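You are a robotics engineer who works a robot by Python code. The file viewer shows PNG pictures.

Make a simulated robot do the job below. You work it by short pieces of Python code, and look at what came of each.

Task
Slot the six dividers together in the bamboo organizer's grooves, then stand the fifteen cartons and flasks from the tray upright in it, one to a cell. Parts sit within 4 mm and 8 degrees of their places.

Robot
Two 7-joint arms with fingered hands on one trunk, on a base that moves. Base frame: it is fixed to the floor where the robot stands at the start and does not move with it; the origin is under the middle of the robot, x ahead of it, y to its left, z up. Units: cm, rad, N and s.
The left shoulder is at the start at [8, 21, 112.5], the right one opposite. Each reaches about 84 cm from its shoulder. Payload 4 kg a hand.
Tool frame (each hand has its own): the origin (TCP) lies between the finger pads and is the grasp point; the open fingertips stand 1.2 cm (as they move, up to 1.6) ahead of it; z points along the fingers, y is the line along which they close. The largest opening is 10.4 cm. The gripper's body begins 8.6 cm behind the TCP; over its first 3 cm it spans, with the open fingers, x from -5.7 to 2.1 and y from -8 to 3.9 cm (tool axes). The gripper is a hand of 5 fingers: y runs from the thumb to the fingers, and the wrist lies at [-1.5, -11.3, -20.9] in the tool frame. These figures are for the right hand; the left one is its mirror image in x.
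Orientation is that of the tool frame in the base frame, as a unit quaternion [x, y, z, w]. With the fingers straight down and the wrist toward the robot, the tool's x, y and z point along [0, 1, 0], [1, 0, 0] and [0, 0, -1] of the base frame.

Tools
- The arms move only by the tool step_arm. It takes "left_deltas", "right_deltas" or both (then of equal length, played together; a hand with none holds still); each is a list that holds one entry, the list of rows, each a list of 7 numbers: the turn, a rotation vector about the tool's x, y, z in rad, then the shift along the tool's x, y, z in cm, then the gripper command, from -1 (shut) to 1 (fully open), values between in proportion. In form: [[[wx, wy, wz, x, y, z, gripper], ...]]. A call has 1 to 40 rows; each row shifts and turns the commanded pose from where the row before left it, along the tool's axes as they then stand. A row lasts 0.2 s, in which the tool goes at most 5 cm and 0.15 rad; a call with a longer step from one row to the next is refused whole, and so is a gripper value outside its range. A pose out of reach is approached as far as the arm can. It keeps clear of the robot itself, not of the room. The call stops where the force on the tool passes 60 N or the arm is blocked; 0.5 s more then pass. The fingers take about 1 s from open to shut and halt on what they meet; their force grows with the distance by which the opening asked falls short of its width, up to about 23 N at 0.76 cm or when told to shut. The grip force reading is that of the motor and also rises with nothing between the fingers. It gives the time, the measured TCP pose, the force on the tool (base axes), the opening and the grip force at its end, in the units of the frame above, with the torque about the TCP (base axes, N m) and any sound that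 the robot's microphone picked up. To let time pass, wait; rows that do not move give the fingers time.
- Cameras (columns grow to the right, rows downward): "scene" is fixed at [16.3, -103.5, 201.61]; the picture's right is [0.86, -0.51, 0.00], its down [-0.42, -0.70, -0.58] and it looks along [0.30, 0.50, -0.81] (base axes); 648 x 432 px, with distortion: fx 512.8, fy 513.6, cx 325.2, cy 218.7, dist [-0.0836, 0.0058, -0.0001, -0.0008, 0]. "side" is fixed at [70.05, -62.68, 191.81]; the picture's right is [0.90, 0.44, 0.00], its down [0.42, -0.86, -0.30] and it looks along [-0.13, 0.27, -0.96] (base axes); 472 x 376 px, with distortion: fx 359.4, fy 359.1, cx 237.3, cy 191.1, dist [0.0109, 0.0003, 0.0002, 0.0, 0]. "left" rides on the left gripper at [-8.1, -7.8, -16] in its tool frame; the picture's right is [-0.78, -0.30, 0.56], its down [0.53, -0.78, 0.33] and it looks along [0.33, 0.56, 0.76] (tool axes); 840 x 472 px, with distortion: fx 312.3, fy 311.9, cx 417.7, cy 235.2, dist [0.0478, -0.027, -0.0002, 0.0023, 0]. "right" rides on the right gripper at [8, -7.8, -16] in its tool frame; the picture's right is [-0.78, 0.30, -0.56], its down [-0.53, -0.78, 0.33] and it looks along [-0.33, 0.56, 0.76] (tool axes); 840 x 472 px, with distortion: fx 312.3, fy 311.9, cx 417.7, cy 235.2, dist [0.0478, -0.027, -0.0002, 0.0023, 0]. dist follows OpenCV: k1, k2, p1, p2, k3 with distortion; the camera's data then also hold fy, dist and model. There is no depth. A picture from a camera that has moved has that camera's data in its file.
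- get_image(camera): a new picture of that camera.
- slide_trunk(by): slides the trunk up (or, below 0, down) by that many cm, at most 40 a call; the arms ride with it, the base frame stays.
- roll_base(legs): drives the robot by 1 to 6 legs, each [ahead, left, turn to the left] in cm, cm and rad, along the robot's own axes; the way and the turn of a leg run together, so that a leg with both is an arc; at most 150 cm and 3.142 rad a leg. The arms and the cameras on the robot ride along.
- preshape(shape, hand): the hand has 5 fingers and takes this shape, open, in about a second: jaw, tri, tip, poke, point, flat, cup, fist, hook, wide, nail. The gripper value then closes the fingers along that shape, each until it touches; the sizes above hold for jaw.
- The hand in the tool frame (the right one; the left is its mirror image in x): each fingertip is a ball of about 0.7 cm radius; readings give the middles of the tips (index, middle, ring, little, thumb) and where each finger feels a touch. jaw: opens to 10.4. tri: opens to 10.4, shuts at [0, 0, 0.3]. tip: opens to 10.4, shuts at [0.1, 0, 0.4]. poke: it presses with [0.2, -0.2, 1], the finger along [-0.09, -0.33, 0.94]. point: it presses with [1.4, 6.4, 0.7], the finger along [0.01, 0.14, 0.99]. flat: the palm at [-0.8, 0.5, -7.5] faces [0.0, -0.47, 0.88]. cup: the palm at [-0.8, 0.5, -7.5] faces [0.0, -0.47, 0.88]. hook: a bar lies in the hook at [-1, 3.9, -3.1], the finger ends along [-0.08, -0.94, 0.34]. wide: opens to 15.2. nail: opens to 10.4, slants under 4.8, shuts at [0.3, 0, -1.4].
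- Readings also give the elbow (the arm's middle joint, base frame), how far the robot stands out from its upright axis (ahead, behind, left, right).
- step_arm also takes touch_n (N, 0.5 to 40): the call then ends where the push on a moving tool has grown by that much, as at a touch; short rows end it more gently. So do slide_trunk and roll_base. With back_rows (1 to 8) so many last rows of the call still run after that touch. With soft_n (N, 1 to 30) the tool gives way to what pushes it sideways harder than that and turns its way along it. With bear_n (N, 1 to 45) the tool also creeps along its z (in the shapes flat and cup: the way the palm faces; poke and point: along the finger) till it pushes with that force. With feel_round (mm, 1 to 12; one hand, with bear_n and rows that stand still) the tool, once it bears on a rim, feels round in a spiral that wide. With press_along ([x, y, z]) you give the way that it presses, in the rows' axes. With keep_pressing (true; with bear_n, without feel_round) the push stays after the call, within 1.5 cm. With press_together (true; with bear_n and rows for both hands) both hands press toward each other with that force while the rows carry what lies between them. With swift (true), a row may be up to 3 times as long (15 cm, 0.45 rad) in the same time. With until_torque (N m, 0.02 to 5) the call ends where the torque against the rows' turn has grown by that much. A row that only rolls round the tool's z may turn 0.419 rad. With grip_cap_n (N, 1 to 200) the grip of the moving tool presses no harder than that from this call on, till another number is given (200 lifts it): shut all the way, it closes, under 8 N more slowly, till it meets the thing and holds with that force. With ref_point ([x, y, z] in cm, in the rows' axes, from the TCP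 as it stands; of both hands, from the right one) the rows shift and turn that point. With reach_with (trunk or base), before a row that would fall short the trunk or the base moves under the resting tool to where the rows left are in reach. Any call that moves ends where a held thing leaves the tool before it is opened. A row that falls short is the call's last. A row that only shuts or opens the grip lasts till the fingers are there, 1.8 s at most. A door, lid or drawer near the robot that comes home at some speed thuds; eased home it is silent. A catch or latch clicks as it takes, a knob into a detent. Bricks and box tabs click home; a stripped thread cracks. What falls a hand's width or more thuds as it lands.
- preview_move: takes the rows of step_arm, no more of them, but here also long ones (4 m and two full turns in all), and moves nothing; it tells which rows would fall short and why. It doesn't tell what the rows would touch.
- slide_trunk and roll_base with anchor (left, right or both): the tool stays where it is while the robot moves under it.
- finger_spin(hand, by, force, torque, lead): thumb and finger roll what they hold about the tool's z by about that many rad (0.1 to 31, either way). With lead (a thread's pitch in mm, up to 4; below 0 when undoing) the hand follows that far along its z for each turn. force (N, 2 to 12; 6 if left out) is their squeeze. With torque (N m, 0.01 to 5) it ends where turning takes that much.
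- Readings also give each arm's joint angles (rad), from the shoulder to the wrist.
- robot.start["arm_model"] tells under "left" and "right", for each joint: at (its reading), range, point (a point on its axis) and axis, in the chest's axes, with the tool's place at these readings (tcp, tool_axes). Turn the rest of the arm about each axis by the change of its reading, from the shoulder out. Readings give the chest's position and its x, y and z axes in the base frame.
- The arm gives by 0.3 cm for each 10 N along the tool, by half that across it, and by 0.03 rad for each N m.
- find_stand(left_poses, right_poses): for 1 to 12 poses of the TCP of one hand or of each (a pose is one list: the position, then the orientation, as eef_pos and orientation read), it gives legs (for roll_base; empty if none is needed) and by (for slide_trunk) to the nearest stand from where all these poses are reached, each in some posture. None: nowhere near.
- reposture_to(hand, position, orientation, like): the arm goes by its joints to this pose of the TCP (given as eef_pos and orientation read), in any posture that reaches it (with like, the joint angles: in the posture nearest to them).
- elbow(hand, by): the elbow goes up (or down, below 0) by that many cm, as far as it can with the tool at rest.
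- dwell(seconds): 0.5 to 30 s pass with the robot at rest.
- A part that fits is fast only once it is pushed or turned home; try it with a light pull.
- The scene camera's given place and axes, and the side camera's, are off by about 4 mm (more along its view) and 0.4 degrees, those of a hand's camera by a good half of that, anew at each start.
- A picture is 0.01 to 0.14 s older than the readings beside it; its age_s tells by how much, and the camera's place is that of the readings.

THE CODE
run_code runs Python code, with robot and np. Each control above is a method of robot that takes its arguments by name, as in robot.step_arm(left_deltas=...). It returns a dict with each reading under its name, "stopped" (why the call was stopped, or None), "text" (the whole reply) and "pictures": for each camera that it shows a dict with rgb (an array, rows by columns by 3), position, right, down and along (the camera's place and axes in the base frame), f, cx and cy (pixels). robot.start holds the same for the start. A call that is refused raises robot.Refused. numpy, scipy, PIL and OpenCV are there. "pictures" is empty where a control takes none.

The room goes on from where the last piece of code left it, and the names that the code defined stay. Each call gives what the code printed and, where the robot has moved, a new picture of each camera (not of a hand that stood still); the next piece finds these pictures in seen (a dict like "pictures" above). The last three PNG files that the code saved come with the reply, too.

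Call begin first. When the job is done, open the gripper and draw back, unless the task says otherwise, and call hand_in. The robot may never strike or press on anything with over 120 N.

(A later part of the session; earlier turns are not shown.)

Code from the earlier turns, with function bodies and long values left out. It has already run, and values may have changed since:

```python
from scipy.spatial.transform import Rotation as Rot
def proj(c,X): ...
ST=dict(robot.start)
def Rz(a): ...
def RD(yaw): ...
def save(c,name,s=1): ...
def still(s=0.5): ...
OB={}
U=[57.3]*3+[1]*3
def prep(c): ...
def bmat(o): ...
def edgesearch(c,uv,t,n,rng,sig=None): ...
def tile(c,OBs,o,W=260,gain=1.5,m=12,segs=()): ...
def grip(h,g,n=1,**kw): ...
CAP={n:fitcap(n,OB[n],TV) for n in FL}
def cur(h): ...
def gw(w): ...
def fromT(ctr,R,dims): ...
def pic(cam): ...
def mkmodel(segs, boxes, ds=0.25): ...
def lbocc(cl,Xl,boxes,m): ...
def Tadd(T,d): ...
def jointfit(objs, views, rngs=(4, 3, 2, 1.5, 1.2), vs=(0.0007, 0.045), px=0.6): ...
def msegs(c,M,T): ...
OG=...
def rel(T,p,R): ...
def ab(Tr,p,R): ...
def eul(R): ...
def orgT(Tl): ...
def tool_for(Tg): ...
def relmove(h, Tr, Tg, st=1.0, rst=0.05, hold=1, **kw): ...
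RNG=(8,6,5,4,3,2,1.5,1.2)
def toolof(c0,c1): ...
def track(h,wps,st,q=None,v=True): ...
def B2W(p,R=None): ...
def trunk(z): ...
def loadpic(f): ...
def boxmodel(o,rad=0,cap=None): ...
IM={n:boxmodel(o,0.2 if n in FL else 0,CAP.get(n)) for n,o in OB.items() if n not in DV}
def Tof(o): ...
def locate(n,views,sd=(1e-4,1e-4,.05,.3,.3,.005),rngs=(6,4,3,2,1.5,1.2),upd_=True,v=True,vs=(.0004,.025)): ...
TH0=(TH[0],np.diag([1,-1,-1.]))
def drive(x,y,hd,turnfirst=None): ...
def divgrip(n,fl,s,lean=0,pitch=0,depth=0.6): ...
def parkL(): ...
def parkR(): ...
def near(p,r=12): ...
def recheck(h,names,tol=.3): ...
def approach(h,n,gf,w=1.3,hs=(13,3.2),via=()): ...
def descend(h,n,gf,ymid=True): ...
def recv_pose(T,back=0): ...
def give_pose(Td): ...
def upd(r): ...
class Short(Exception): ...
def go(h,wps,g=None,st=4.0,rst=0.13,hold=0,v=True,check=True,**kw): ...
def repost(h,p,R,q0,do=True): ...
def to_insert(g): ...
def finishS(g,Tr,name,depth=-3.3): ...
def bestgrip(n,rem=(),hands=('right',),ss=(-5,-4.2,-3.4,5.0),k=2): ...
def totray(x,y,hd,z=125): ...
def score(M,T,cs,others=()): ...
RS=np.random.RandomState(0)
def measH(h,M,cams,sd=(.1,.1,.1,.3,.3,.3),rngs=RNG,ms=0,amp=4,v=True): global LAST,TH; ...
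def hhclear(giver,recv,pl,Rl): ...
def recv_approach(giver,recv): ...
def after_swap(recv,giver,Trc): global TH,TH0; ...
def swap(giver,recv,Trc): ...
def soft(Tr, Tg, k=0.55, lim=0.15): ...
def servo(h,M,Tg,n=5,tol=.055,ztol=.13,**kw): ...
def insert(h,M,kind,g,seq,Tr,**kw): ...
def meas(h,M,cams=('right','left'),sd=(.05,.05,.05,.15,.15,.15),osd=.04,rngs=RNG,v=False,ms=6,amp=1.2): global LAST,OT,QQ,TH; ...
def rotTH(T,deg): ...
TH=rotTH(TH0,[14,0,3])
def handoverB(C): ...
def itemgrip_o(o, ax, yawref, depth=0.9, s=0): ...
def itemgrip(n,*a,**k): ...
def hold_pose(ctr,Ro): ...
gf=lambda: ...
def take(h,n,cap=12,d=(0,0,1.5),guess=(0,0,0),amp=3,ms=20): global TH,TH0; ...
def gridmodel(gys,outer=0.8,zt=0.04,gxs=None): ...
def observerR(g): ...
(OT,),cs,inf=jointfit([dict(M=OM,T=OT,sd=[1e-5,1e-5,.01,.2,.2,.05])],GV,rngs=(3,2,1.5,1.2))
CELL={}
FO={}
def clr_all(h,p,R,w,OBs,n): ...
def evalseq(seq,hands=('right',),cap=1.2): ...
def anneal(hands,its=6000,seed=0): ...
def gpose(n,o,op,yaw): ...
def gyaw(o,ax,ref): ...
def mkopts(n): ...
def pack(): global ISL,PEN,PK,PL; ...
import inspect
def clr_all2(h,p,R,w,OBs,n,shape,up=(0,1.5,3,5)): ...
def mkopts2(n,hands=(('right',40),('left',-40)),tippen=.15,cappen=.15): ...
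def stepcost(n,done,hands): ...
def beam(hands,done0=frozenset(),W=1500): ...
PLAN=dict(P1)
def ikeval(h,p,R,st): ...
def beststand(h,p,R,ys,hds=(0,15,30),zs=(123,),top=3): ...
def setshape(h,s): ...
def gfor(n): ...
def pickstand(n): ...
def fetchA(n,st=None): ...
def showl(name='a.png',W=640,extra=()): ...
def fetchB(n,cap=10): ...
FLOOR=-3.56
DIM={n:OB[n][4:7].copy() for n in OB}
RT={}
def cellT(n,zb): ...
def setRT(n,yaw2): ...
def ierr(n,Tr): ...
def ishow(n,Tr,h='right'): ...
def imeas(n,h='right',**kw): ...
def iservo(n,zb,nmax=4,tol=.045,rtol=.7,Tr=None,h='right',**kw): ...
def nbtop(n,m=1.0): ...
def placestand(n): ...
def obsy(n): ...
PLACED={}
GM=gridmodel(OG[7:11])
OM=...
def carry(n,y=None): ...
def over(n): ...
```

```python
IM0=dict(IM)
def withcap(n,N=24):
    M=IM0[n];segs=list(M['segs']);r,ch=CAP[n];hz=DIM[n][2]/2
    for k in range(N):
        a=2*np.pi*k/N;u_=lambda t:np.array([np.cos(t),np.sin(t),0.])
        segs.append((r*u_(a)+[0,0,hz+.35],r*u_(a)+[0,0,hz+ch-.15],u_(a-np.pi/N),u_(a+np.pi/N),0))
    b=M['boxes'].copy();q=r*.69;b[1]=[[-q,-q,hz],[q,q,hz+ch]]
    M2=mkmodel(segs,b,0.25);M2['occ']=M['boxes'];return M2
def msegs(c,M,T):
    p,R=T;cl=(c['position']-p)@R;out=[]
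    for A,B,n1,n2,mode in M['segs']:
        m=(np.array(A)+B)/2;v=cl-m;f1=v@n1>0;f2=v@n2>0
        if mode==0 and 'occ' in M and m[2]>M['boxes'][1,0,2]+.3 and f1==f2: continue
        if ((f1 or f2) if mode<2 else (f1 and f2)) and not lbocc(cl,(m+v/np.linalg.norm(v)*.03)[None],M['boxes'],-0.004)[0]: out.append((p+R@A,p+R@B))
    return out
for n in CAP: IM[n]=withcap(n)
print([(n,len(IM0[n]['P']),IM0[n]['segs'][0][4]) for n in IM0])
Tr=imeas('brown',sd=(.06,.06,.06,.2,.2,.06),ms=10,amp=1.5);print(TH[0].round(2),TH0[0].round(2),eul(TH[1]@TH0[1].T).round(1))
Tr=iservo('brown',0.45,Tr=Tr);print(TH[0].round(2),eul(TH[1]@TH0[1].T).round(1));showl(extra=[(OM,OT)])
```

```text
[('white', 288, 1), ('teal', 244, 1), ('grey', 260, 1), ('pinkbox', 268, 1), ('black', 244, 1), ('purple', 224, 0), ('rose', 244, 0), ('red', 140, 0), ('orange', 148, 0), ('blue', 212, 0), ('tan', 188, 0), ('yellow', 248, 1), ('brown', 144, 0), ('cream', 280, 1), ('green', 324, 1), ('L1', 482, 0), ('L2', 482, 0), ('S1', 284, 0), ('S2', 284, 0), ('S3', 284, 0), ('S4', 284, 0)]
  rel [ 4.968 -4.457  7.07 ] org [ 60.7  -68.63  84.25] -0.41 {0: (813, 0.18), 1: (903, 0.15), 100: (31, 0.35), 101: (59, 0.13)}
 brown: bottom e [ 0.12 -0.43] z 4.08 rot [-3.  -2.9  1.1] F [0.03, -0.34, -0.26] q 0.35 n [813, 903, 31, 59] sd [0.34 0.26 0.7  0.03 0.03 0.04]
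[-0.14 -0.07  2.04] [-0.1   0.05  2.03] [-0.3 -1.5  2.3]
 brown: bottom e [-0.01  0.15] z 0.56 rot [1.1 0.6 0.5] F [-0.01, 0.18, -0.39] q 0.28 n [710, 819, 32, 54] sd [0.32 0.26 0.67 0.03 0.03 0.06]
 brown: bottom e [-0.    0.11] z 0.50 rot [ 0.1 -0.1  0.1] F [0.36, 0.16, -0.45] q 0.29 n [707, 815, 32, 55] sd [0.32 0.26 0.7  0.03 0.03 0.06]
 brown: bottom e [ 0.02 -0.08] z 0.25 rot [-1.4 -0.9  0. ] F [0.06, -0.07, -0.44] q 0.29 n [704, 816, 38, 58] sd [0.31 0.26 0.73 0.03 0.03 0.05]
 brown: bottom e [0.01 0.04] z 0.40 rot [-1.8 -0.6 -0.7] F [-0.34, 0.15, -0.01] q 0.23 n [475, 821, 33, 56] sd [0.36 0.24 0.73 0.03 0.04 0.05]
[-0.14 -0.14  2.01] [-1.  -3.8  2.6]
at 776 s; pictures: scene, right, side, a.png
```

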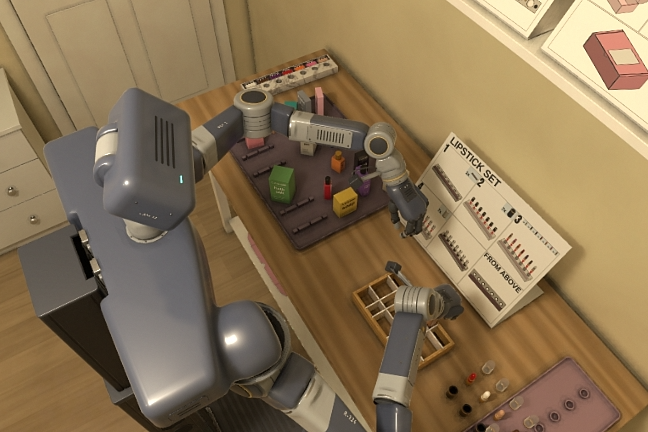

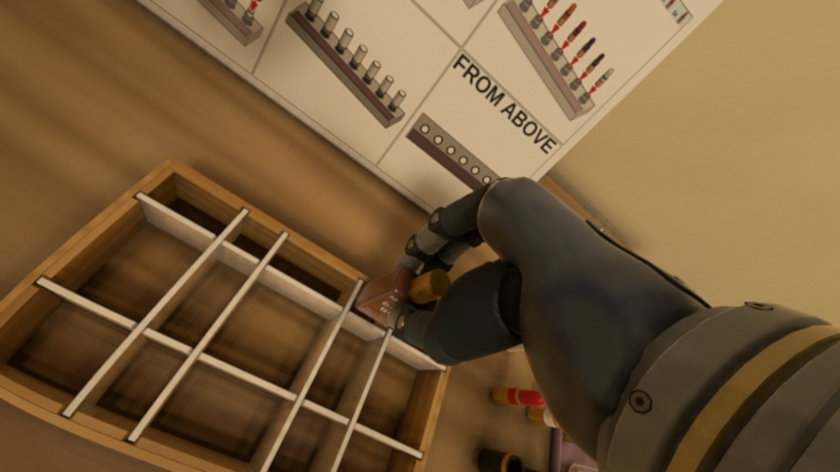

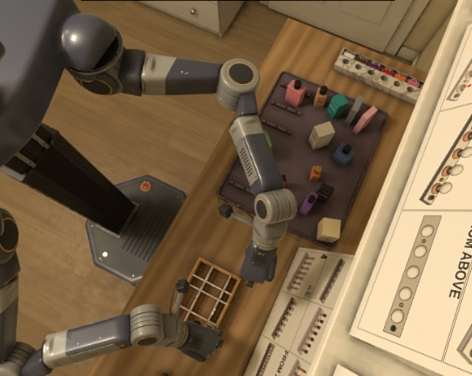

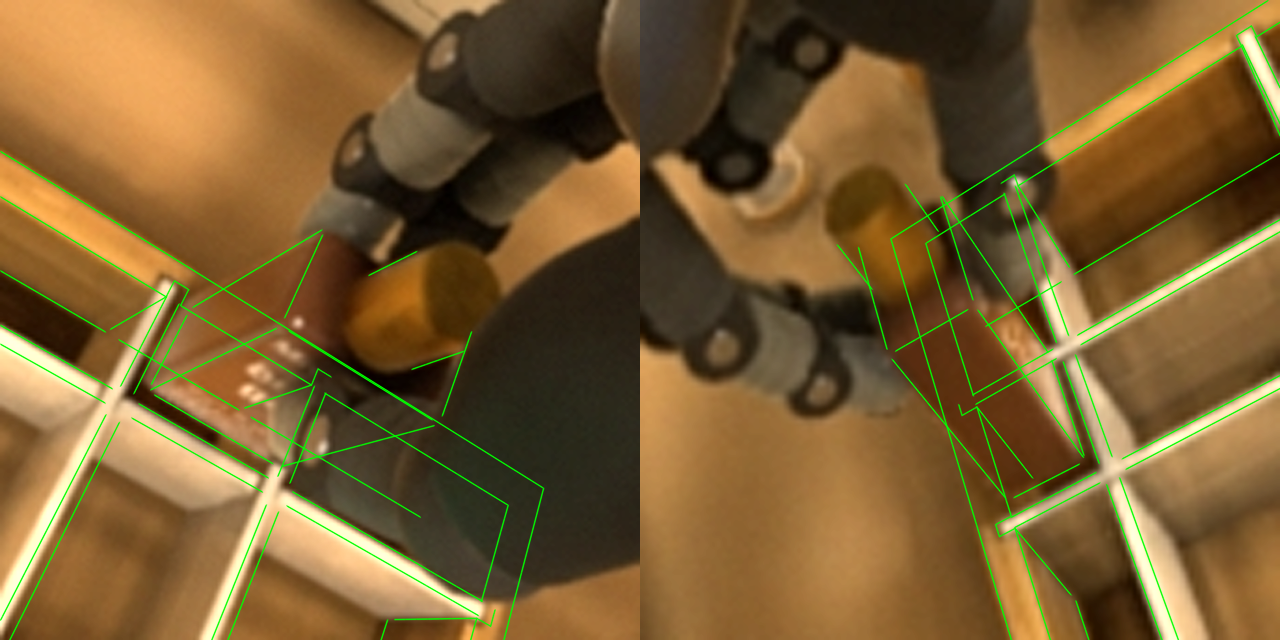

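```python
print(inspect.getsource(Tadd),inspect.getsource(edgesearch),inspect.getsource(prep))
src=inspect.getsource(jointfit)
src=src.replace("    for c in views: prep(c)\n","""    for c in views: prep(c)
    Pm=np.diag(pw**2);x0=np.zeros(len(x))
    for i,o in enumerate(objs):
        if 'W' in o:
            Pm[6*i:6*i+6,6*i:6*i+6]=o['W'].T@o['W'];x0[6*i:6*i+6]=np.r_[Rot.from_matrix(o['T0'][1]@o['T'][1].T).as_rotvec(),o['T0'][0]-o['T'][0]]
""").replace("+np.diag(pw**2);dx-=np.linalg.solve(H,Jm.T@(w*r_)+pw**2*(x+dx))","+Pm;dx-=np.linalg.solve(H,Jm.T@(w*r_)+Pm@(x+dx-x0))")
JF_SRC=src;exec(src)
PIV=np.array([0,-.07,.35])
def handprior(tp,tR,sdr,sdt):
    T0=ab(THP,tp,tR);r=(tp+tR@PIV)-T0[0];K=np.array([[0,-r[2],r[1]],[r[2],0,-r[0]],[-r[1],r[0],0]])
    W=np.zeros((6,6));W[:3,:3]=np.diag(1/np.radians(sdr))@tR.T;W[3:,:3]=np.diag(1/np.array(sdt))@tR.T@(-K);W[3:,3:]=np.diag(1/np.array(sdt))@tR.T
    return T0,W
SDR=(1.5,.6,1.5);SDT=(.08,.06,.05)
def meas2(n,h='right',cams=('right','left'),osd=.04,ms=4,amp=1.0,sdr=None,sdt=None,rngs=(5,4,3,2,1.5,1.2)):
    global TH,OT,LAST,QQ
    M=IM[n];vs=[pic(k) for k in cams];i=cams.index(h);ch=vs[i];sdr=sdr or SDR;sdt=sdt or SDT
    oc=[dict(M=dict(m,boxes=m.get('occ',m['boxes'])),T=orgT(t),sd=[1e-4]*6,occ=True) for m,t in PLACED.values()]
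    Od=dict(M=OM,T=OT,sd=[1e-5,1e-5,osd/15,osd,osd,.01]);Tc=ab(TH,ch['tp'],ch['tR'])
    Ts,cs,_=jointfit([Od,dict(M=M,T=Tc,sd=[1e-4]*6,occ=True)]+oc,vs,RNG if osd>.1 else rngs)
    tp,tR=toolof(ch,cs[i]);T0,W=handprior(tp,tR,sdr,sdt);oth=[(OM,Ts[0])]+[(o['M'],o['T']) for o in oc];best_=None
    for k in range(ms+2):
        T=TH if k==0 else THP if k==1 else rotTH((TH[0]+RS.randn(3)*.05*amp,TH[1]),RS.randn(3)*amp)
        try: T2,c2,inf=jointfit([dict(M=M,T=ab(T,tp,tR),T0=T0,W=W,sd=[1]*6),dict(M=OM,T=Ts[0],sd=[1e-4]*6,occ=True)]+oc,cs,(4,3,2,1.5,1.2) if k<2 else (3,2,1.5,1.2),vs=(2e-4,.01))
        except ValueError: continue
        d=W@np.r_[Rot.from_matrix(T2[0][1]@T0[1].T).as_rotvec(),T2[0][0]-T0[0]];s=score(M,T2[0],c2,oth)-.3*d@d
        if best_ is None or s>best_[0]: best_=(s,T2[0],c2,inf,d)
    s,T,c2,inf,d=best_;OT=Ts[0];TH=rel(T,tp,tR);inf['sd']=np.vstack([inf['sd'][1],inf['sd'][0]]);inf['d']=d
    LAST=(c2,[OT,T],inf,M);QQ=max(q[1] for q in inf['q'].values());return rel(T,*OT)
def ishow(n,Tr,h='right'):
    e,r,z=ierr(n,Tr);print(f" {n}: e {e.round(2)} z {z:.2f} rot {r.round(1)} F {ST.get(h+'_mean force')} q {QQ} n {[v[0] for k,v in LAST[2]['q'].items()]} inhand {eul(TH[1]@TH0[1].T).round(1)} dev {LAST[2]['d'].round(1)}")
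def imeas(n,h='right',**kw):
    still();Tr=meas2(n,h,**kw);ishow(n,Tr,h);return Tr
def gripprior(h='right'):
    global THP
    ft=np.array(ST[h+'_fingertips']);tri_=ST[h+'_shape']=='tri'
    rz=np.degrees(np.arctan2(ft[0,1]-ft[1,1],ft[0,0]-ft[1,0])) if tri_ else 0
    ym=((ft[0,1]+ft[1,1])/2+ft[4,1])/2 if tri_ else (ft[0,1]+ft[4,1])/2
    if h=='left' and tri_: rz=(rz+90)%180-90
    R0=TH0[1];yl=R0[:,np.argmax(np.abs(R0[1,:2]))];yl=yl*np.sign(yl[1]);cur_=np.degrees(np.arctan2(-yl[0],yl[1]))
    T=rotTH(TH0,(0,0,(rz*.8-cur_) if tri_ else -cur_*.5));top=T[0]+T[1][:,2]*((PIV[2]-T[0][2])/T[1][2,2])
    THP=(T[0]+[0,ym-top[1],0],T[1]);print('  prior',THP[0].round(2),'rz',round(rz,1),'was',round(cur_,1))
gripprior();TH=THP
for k in range(2): Tr=imeas('brown')
showl()
```

```text
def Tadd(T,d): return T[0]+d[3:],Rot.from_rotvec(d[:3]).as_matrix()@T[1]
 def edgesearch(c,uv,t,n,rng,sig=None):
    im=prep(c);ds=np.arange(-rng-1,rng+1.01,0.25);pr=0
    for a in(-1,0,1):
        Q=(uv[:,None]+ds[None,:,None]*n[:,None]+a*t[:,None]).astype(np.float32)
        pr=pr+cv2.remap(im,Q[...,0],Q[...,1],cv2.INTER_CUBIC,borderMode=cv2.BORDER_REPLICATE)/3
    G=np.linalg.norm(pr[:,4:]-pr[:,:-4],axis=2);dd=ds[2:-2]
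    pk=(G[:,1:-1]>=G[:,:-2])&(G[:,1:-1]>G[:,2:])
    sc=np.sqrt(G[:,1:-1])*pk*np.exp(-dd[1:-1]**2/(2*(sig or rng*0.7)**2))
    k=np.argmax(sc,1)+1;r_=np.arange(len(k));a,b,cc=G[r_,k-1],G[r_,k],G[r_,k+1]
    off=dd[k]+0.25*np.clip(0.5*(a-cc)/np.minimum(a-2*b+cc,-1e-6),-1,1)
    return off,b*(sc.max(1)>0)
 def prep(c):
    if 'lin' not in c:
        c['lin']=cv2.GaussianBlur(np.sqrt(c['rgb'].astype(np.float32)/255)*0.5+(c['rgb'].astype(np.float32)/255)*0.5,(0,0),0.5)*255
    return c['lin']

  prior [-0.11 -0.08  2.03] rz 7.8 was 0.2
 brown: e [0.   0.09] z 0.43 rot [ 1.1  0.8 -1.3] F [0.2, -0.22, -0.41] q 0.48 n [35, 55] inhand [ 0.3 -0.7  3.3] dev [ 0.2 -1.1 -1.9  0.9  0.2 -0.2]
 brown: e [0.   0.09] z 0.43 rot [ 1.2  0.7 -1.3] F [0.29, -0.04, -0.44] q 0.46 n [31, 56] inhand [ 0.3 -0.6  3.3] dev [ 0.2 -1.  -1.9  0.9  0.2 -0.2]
at 777 s; pictures: scene, side, a.png
```

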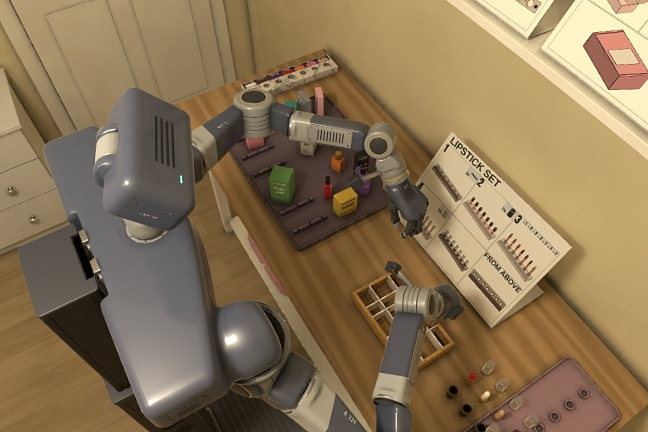

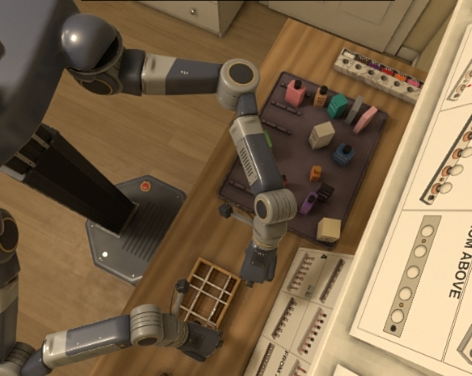

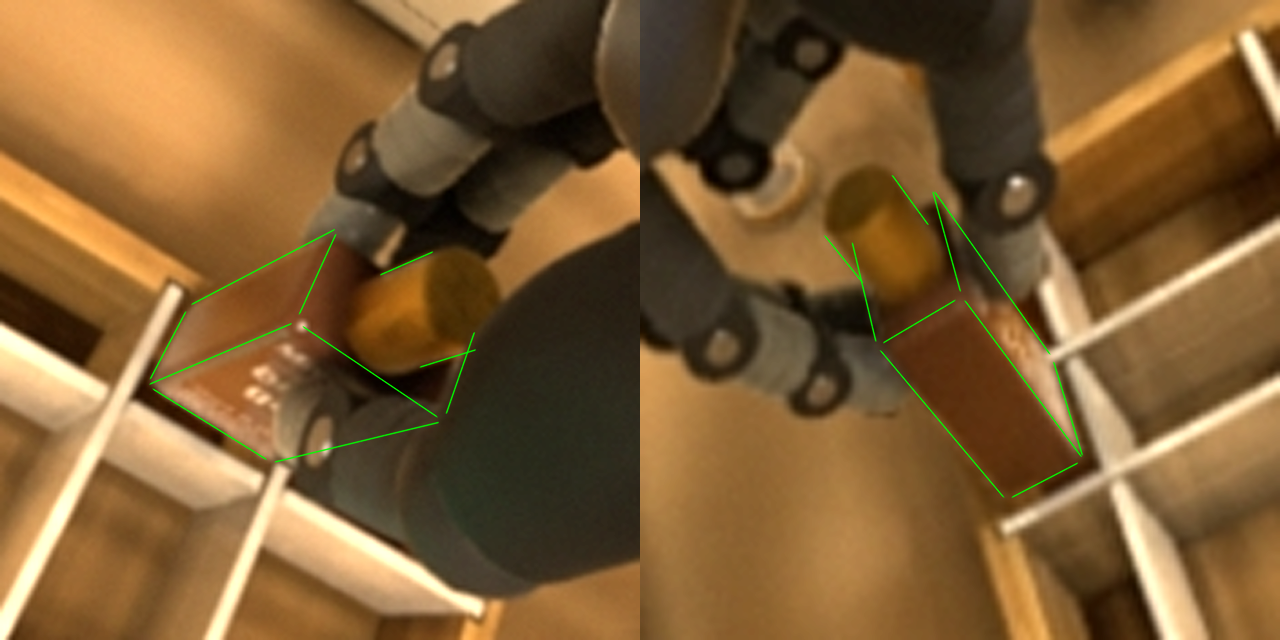

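```python
print(ST['right_fingertips'],ST['right_touch'])
def iservo(n,zb,nmax=4,tol=.045,rtol=.7,Tr=None,h='right',**kw):
    Tg=cellT(n,zb)
    for k in range(nmax+1):
        if k or Tr is None: Tr=imeas(n,h,**kw)
        e,r,z=ierr(n,Tr)
        if (np.abs(e).max()<tol and np.abs(r).max()<rtol and abs(z-zb)<.25) or k==nmax or QQ>.6: break
        kw2=dict(touch_n=3) if z-zb>.4 else {}
        rr=relmove(h,Tr,softb(n,Tr,Tg),st=.6,**kw2)
        if rr['stopped']: print(rr['stopped']);return imeas(n,h,**kw)
    return Tr
def softb(n,Tr,Tg,k=.65,lim=.15):
    hz=DIM[n][2]/2;d=(Tr[0]-Tr[1][:,2]*hz)-(Tg[0]-Tg[1][:,2]*hz);keep=np.where(np.abs(d)<lim,(1-k)*d,0);keep[2]=0
    rv=Rot.from_matrix(Tr[1]@Tg[1].T).as_rotvec();kr=np.where(np.abs(rv)<np.radians(.9),(1-k)*rv,0);R=Rot.from_rotvec(kr).as_matrix()@Tg[1]
    return Tg[0]-Tg[1][:,2]*hz+keep+R[:,2]*hz,R
def lower(n,Tr,zs,h='right',tn=2.5,**kw):
    for zb in zs:
        r=relmove(h,Tr,softb(n,Tr,cellT(n,zb),k=.5),st=.3,touch_n=tn)
        if r['stopped']: print('  ',r['stopped'])
        Tr=imeas(n,h,**kw);e,rr,z=ierr(n,Tr)
        if r['stopped'] or z-zb>.3 or np.abs(ST[h+'_mean force']).max()>1.8: return Tr,False
    return Tr,True
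SDR=(1.5,.6,2.5)
Tr=iservo('brown',.35,Tr=Tr)
Tr,ok=lower('brown',Tr,[-.7,-2.0,-3.2]);showl()
```

```text
[[0.79, 1.52, 0.4], [-0.82, 1.3, 0.26], [-2.48, -0.45, -6.64], [-3.69, -0.46, -7.14], [0.01, -1.58, 0.29]] [[0.81, 0.96, 0.41], [-0.81, 0.9, 0.38], None, None, [-0.11, -1.05, 0.33]]
 brown: e [-0.04  0.  ] z 0.26 rot [1.2 0.2 0.6] F [0.13, 0.07, -0.68] q 0.27 n [35, 56] inhand [-0.1  0.4  2.7] dev [-0.1  0.7 -1.4 -0.2 -0.2 -0. ]
 brown: e [0.01 0.06] z 0.42 rot [-1.2  0.3  0. ] F [-0.05, 0.43, -0.51] q 0.36 n [33, 55] inhand [ 0.4 -0.6  2.7] dev [ 0.3 -1.  -1.3  0.9  0.2 -0.3]
 brown: e [ 0.   -0.03] z 0.32 rot [-0.   0.3  0.2] F [0.25, -0.2, -0.24] q 0.46 n [32, 55] inhand [ 0.4 -0.6  2.6] dev [ 0.3 -1.  -1.4  0.9 -0.  -0.1]
 brown: e [-0.14  0.01] z -0.71 rot [0.4 1.  0.9] F [0.22, 0.33, -0.7] q 0.36 n [20, 38] inhand [ 1.1 -0.2  1.9] dev [ 0.7 -0.2 -1.7  1.1 -0.6  0.4]
 brown: e [-0.  0.] z -2.03 rot [ 0.1 -1.  -4.3] F [0.07, 0.09, -0.26] q 0.28 n [12, 25] inhand [-0.1 -0.4  6.7] dev [-0.1 -0.6  0.3  0.7  0.  -0.1]
 brown: e [0.02 0.03] z -3.21 rot [0.3 0.2 4.7] F [0.04, 0.09, -0.28] q 0.54 n [10, 29] inhand [ 0.5 -0.4  1.9] dev [ 0.3 -0.6 -1.7  0.8  0.2 -0.1]
at 785 s; pictures: scene, right, side, a.png
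```

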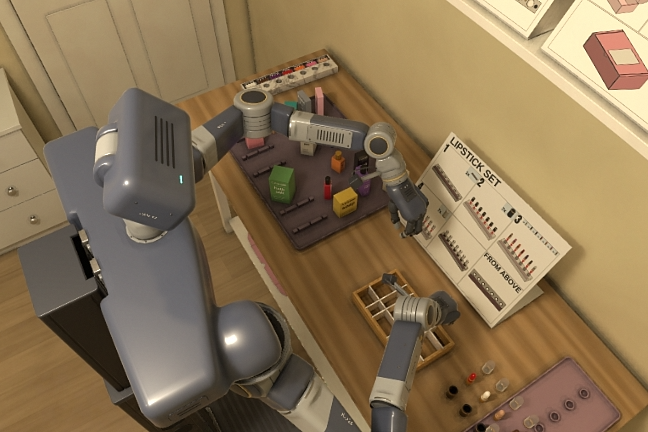

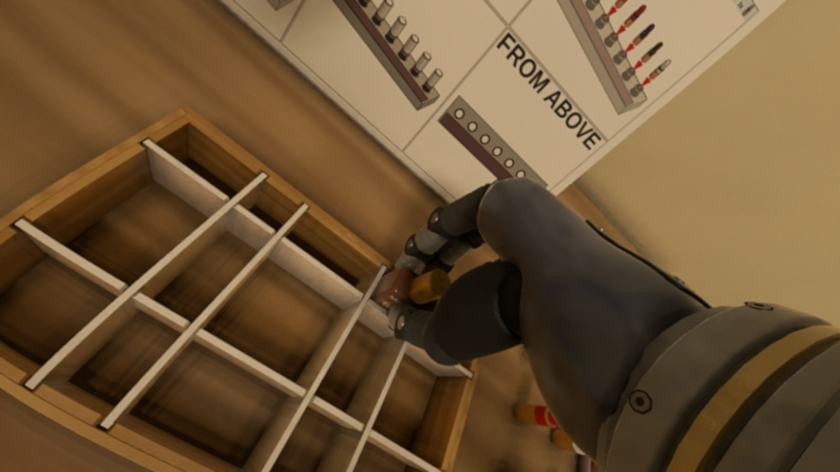

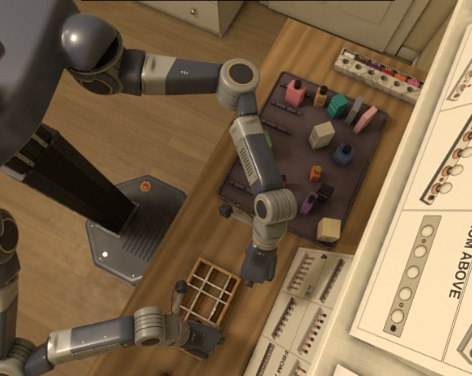

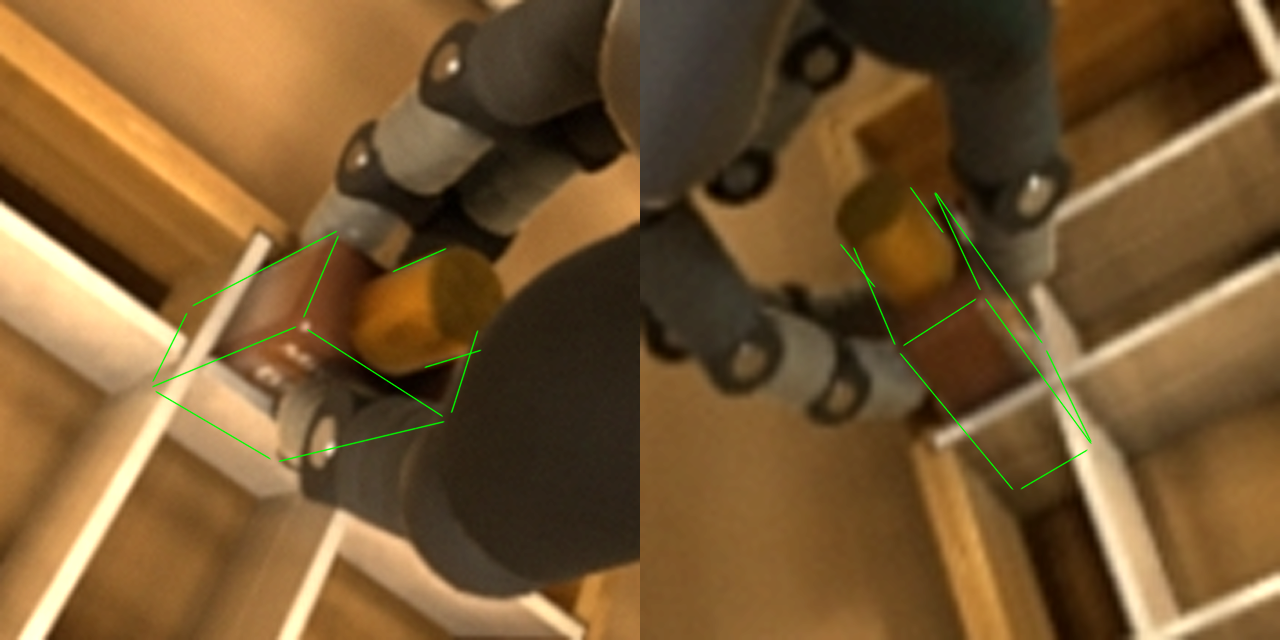

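```python
FRZ=dict(sdr=(.35,.35,.35),sdt=(.025,.025,.025),ms=0)
def freeze():
    global THP;THP=TH
def gripprior(h='right'):
    global THP
    t=ST[h+'_touch'];tri_=ST[h+'_shape']=='tri' and t[1] is not None
    rz=(np.degrees(np.arctan2(t[0][1]-t[1][1],t[0][0]-t[1][0]))+90)%180-90 if tri_ else 0
    ym=((t[0][1]+t[1][1])/2+t[4][1])/2 if tri_ else (t[0][1]+t[4][1])/2
    R0=TH0[1];yl=R0[:,np.argmax(np.abs(R0[1,:2]))];yl=yl*np.sign(yl[1]);cur_=np.degrees(np.arctan2(-yl[0],yl[1]))
    capg=bool(PLAN.get(CUR,{}).get('cap'))
    T=rotTH(TH0,(0,0,0 if capg else (rz*.8-cur_) if tri_ else -cur_*.5));top=T[0]+T[1][:,2]*((PIV[2]-T[0][2])/T[1][2,2])
    THP=(T[0]+[0,0 if capg and tri_ else ym-top[1],0],T[1]);print('  prior',THP[0].round(2),'rz',round(rz,1),'was',round(cur_,1),'touch',t)
def setdown(n,Tr,h='right',wo=.7):
    e,rr,z=ierr(n,Tr)
    r=relmove(h,Tr,(Tr[0]+[0,0,FLOOR-.25-z],Tr[1]),st=.15,touch_n=2.0,hold=1);still();F=ST[h+'_mean force'];print('  down:',r['stopped'],F)
    Tr=meas2(n,h,**FRZ);ishow(n,Tr);return Tr
def release(n,h='right',wo=.7):
    op=PLAN[n];w=ST[h+'_gripper_width'];grip(h,gw(op['w']+wo),3);t=ST.get(h+'_touch');print('  opened',w,'->',ST[h+'_gripper_width'],t,ST[h+'_mean force'])
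    if t and any(x is not None for x in t): 
        grip(h,gw(op['w']+wo+.35),3);t=ST.get(h+'_touch');print('  opened more',ST[h+'_gripper_width'],t)
        if t and any(x is not None for x in t): raise Short('still touching')
    p,R=cur(h);up=op['dep']+1.3+(CAP[n][1] if n in CAP and not op['cap'] else 0)
    r=go(h,[(p+[0,0,up],R)],st=.5,touch_n=2.5,v=False)
    if r['stopped']: raise Short('touch on the way up')
    go(h,[(np.r_[p[:2],max(p[2]+up+4,97)],R)],st=2,v=False);still();return verify(n)
def verify(n,cams=('right','left'),show=True):
    global OT,LAST
    vs=[pic(k) for k in cams];Tl=PLACED[n][1] if n in PLACED else cellT(n,FLOOR)
    oc=[dict(M=dict(m,boxes=m.get('occ',m['boxes'])),T=orgT(t),sd=[1e-4]*6,occ=True) for k,(m,t) in PLACED.items() if k!=n]
    Ts,cs,inf=jointfit([dict(M=OM,T=OT,sd=[1e-5,1e-5,.01,.1,.1,.01]),dict(M=IM[n],T=orgT(Tl),sd=[.015,.015,.03,.1,.1,.15])]+oc,vs,(4,3,2,1.5,1.2))
    OT=Ts[0];Tr=rel(Ts[1],*OT);LAST=(cs,Ts,inf,IM[n]);e,r,z=ierr(n,Tr)
    print(f"PLACED {n}: e {e.round(2)} z {z:.2f} rot {r.round(1)} org {OT[0].round(2)} {eul(OT[1])[2]:.2f} {inf['q']}")
    PLACED[n]=(IM[n],(np.r_[Tr[0][:2],FLOOR+DIM[n][2]/2],RT[n]))
    if show: showl()
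    return Tr
CUR='brown';gripprior()
THP=rotTH(THP,(0,0,.8));TH=THP
Tr=imeas('brown',**FRZ);Tr,ok=lower('brown',Tr,[-3.3],**FRZ)
Tr=setdown('brown',Tr)
```

```text
prior [-0.1  -0.09  2.03] rz 4.8 was 0.2 touch [[0.89, 0.97, 0.41], [-0.9, 0.82, 0.39], None, None, [-0.14, -1.09, 0.31]]
 brown: e [0.04 0.02] z -3.20 rot [ 0.8 -0.2  2.1] F [-0.25, -0.09, -0.39] q 1.12 n [8, 25] inhand [-0.   0.   4.5] dev [-0.1  0.   0.   0.4  0.1 -0. ]
 brown: e [ 0.07 -0.06] z -3.29 rot [ 0.1 -0.3  0. ] F [0.0, -0.26, -0.13] q 1.11 n [9, 22] inhand [-0.   0.   4.5] dev [-0.1  0.   0.1  0.2  0.  -0.1]
  down: stopped in row 4 (right hand): the force on the tool changed by as much as was asked; the commanded pose now lies on the row's line, as far along as the tool got [-0.41, -0.53, 0.07]
 brown: e [ 0.07 -0.01] z -3.46 rot [-0.  -0.2  0. ] F [-0.41, -0.53, 0.07] q 1.17 n [6, 23] inhand [ 0.1 -0.1  4.5] dev [ 0.2 -0.3  0.1  0.5  0.4 -0. ]
at 789 s; pictures: scene, side
```

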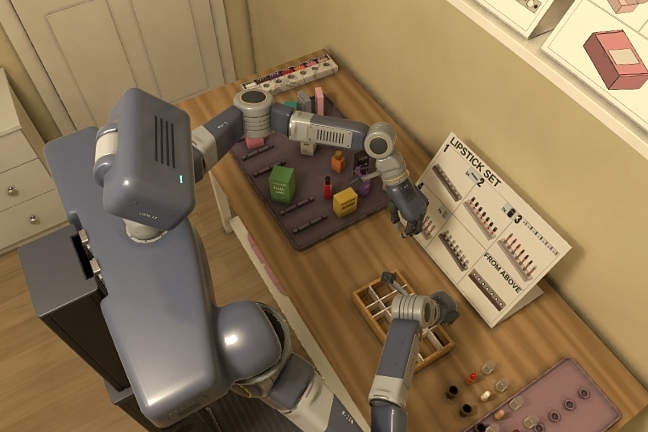

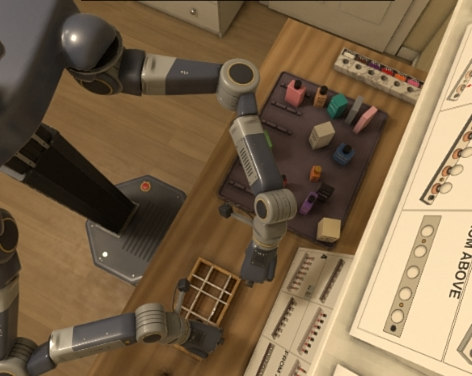

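```python
Tr=release('brown',wo=1.0)
```

```text
opened 1.37 -> 3.07 None [-0.03, 0.24, 0.05]
PLACED brown: e [-0.04  0.05] z -3.65 rot [-0.4  0.3  1. ] org [ 60.68 -68.66  84.22] -0.41 {0: (858, 0.2), 1: (894, 0.16), 100: (32, 0.17), 101: (33, 0.42)}
at 795 s; pictures: scene, right, side, a.png
```

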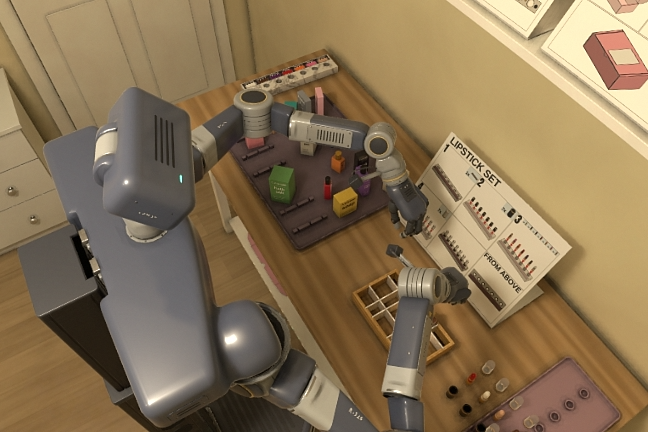

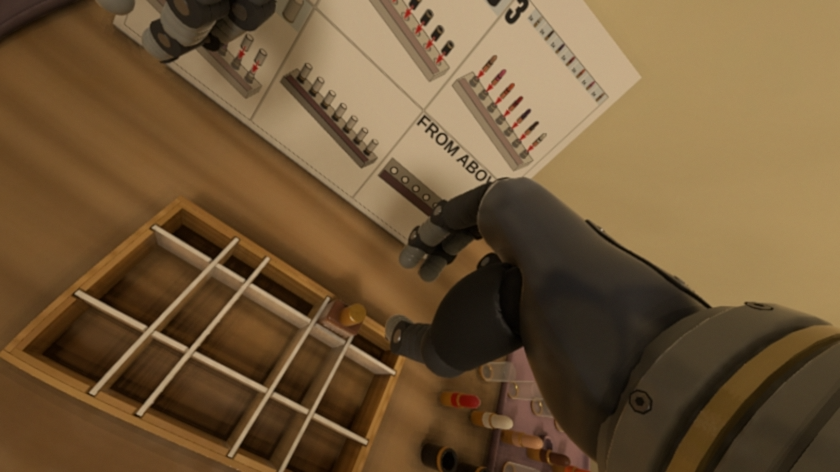

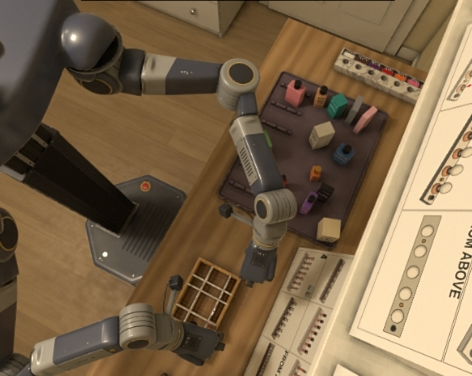

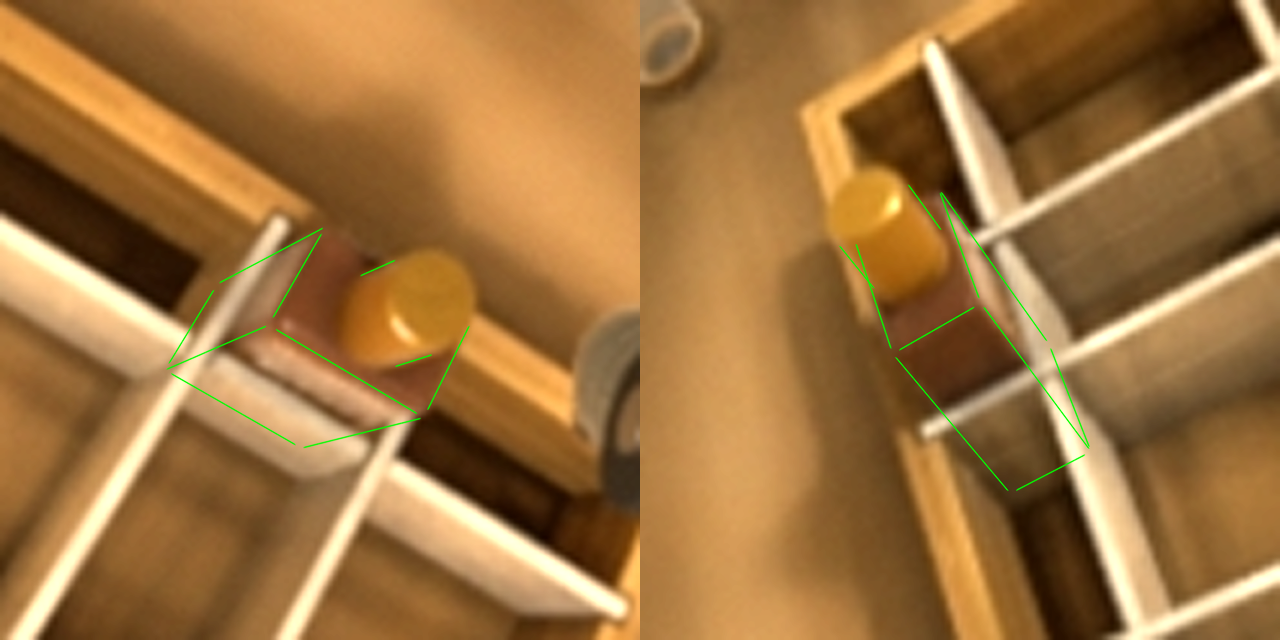

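```python
def fetchA(n,st=None):
    global CUR
    CUR=n;op=PLAN[n];st=st or pickstand(n)
    totray(*st);setshape('right',op['shape'])
    approach('right',n,gfor(n),w=op['w']+1.3,hs=(13,3.8))
def fetchB(n,cap=10):
    global TH,TH0,THP
    h='right';r=descend(h,n,gfor(n))
    if r is not None and r[1]>20 and np.abs(r[0][:2]).max()>.35 and r[2]<.4: raise Short('item moved')
    p,R=cur(h);TH0=rel(Tof(OB[n]),p,R)
    grip(h,-1,4,grip_cap_n=cap);t=ST.get(h+'_touch');print('  grip',ST[h+'_gripper_width'],ST[h+'_grip_force'])
    if not t or t[4] is None or t[0] is None: raise Short('no grip')
    go(h,[(p+[0,0,1.5],R)],st=0.5,v=False);still();gripprior();TH=THP
    measH(h,IM[n],(h,),sd=(.03,.03,.04,.1,.1,.04),rngs=(4,3,2,1.5,1.2),ms=4,amp=1.5);showl()
    print('F',ST['right_mean force'],'T',ST['right_torque'])
def over(n):
    h='right';op=PLAN[n];setRT(n,op['yaw2'])
    zb=max(nbtop(n,3)+3.0,4)
    pt,Rt=tool_for(cellT(n,zb));go(h,[(np.r_[pt[:2],max(pt[2],105)],Rt)],rst=.1,st=3,v=False)
    yo=obsy(n);go('left',[(np.array([58,max(-32,yo+12),106]),RD(-50)),(np.array([69,yo,98.5]),RD(-80))],v=False)
    go(h,[(pt,Rt)],st=2,v=False)
    Tr=imeas(n,osd=.25,ms=8,amp=1.5);print('  org',OT[0].round(2),eul(OT[1])[2].round(2));showl();return Tr
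fetchA('red')
```

```text
red (np.float64(0.51), np.float64(6.0), 0, 124, np.float64(0.51), [1.0, 1.1, -1.8, 1.6, 0.4, -1.3, 1.5], [34.0, -38.0, 111.0])
drive None [ 13.33    5.43    0.286 124.02 ]
right p=[ 66.13 -24.25  98.98] err=[-0.02 -0.05 -0.03] [-0.2 -0.1  0. ] F=[-0.5, -0.1, 0.7] w=3.25 q=[ 1.   1.2 -1.4  1.8  0.6 -1.6  1.3] elb=[ 35. -39. 112.] stop=None
  recheck ['purple', 'red', 'orange', 'yellow'] suspect: []
  red: moved [-0.09  0.03 -0.    2.94] n=73 q=0.16
  clear [(1.16, 'yellow'), (4.43, 'purple'), (4.92, 'green')]
fine right [ 65.97 -24.28  89.78] err [ 0.06  0.02 -0.03] [-0.16  0.11 -0.04]
  recheck ['purple', 'red', 'orange', 'yellow'] suspect: [('red', array([ 0.05, -0.12, -0.  , -0.9 ]), 63, 0.5)]
  red: moved [ 0.05 -0.12 -0.   -0.68] n=63 q=0.51
at 811 s; pictures: scene, right, left, side, a.png
```

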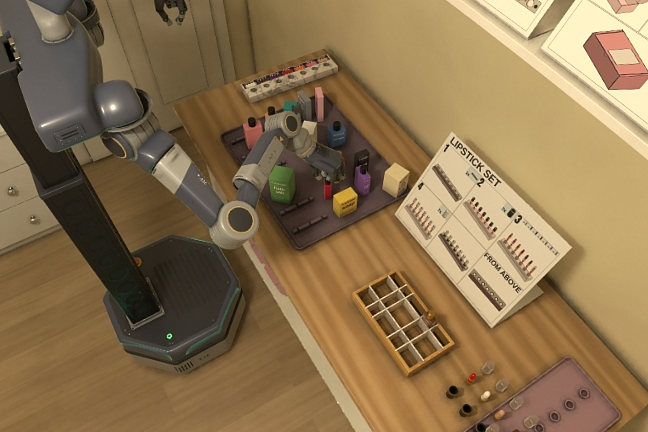

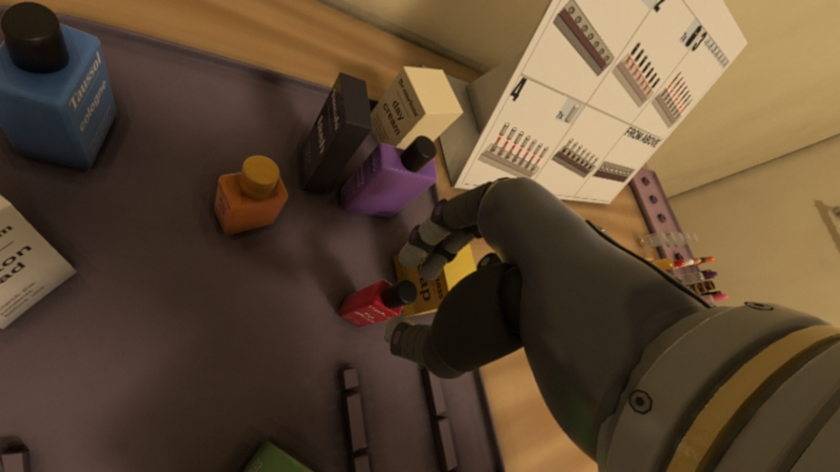

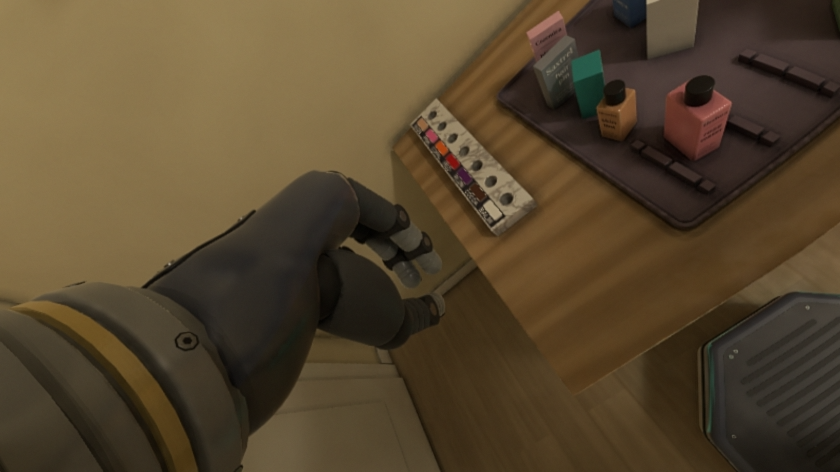

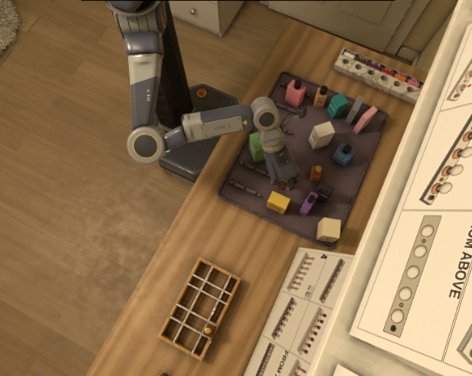

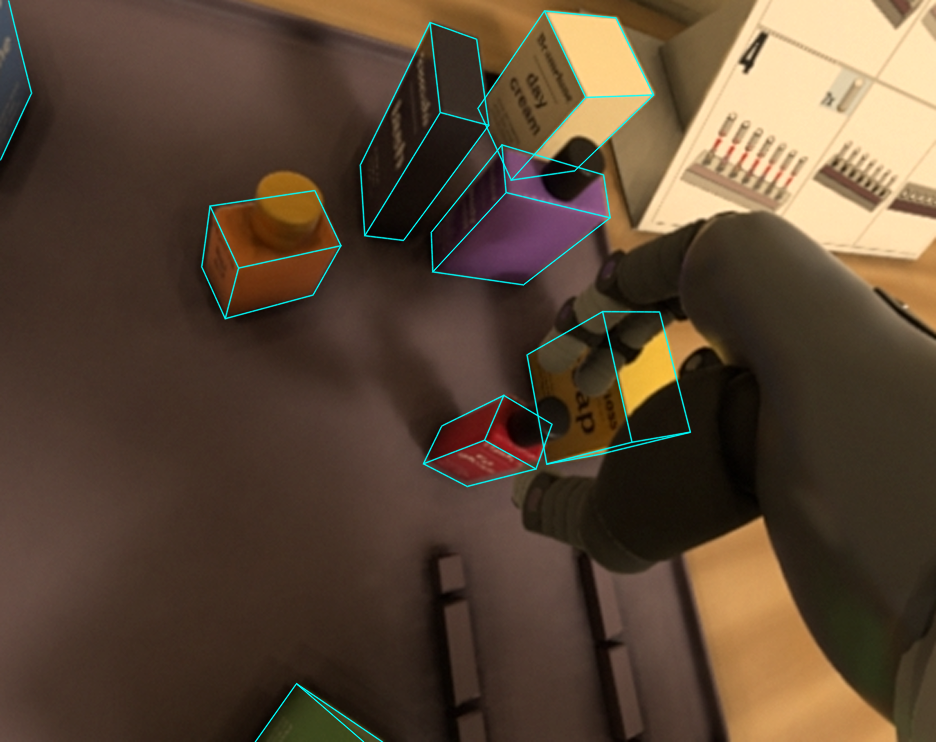

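```python
c=pic('right');n='red'
ims=[]
for M in(IM0[n],IM[n]):
    Ts,cs,inf=jointfit([dict(M=M,T=Tof(OB[n]),sd=(1e-4,1e-4,.05,.3,.3,.005))],[c],(4,3,2,1.5,1.2),vs=(.0004,.025))
    print(Ts[0][0].round(2),eul(Ts[0][1]).round(1),inf['q'],OB[n].round(2))
    s=inf['S'][0,0];X=Ts[0][0]+M['P'][s[0],:3]@Ts[0][1].T;e=((proj(cs[0],X)-s[1])*s[2]).sum(1);k=M['P'][s[0],13]
    print({int(a):(int((k==a).sum()),round(float(np.median(e[k==a])),2)) for a in np.unique(k)})
    ims.append(tile(cs[0],{},fromT(*Ts[0],DIM[n]+[2,2,3]),W=640,gain=1.6,m=8,segs=msegs(cs[0],M,Ts[0])))
save(np.hstack(ims),'a.png')
```

```text
[ 66.09 -24.36  83.68] [   0.    -0.  -124.1] {0: (49, 0.51)} [ 66.03 -24.26  80.5   -2.17   2.36   1.92   6.35]
{1: (5, 0.21), 2: (7, 0.1), 5: (23, -0.5), 8: (14, 1.34)}
[ 66.09 -24.37  83.68] [   0.     0.  -125.1] {0: (64, 0.56)} [ 66.03 -24.26  80.5   -2.17   2.36   1.92   6.35]
{1: (5, 0.38), 2: (7, -0.02), 5: (23, -0.47), 7: (3, 0.21), 8: (12, 1.28), 10: (2, -0.12), 21: (6, -0.72), 33: (6, 0.77)}
at 811 s; pictures: a.png
```

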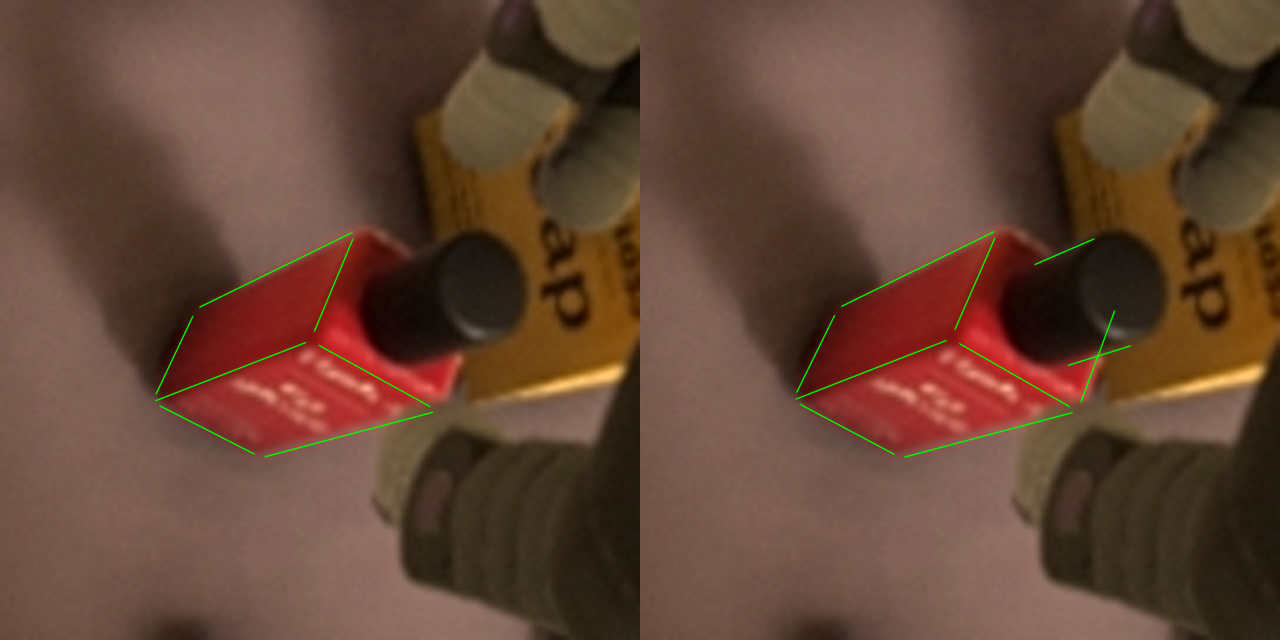

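```python
OB['red'][:2]=(66.08,-24.34);CAP['red']=(0.71,2.2)
o=OB['red'].copy();IM0['red']=boxmodel(o,0.42,CAP['red']);IM['red']=withcap('red')
print(locate('red',[c],upd_=False))
fetchB('red',cap=8)
```

```text
red: moved [ 0.01  0.1   0.   -0.52] n=58 q=0.18
(array([ 0.014,  0.102,  0.   , -0.524]), 58, 0.18)
fine right [ 66.18 -24.41  85.84] err [-0.1   0.07  0.11] [ 0.32 -0.28 -0.06]
  tips [ 0.92  2.22  0.43 -0.92  2.3   0.42  0.01 -2.45  0.35] stop None
  red: moved [-0.06  0.35 -0.   -1.06] n=40 q=0.19
  grip 1.44 8.2
  prior [ 0.01 -0.19  2.17] rz 0.6 was 0.1 touch [[0.94, 0.81, 0.42], [-1.02, 0.79, 0.33], None, None, [-0.01, -1.19, 0.3]]
in hand [ 0.11 -0.26  2.22] [2.1 1.1 1.2] {0: (35, 0.16)} score 28 [0.61 0.21 1.65 0.04 0.05 0.04]
F [-0.07, -0.41, -0.58] T [0.0, 0.03, 0.04]
at 818 s; pictures: scene, right, side, a.png
```

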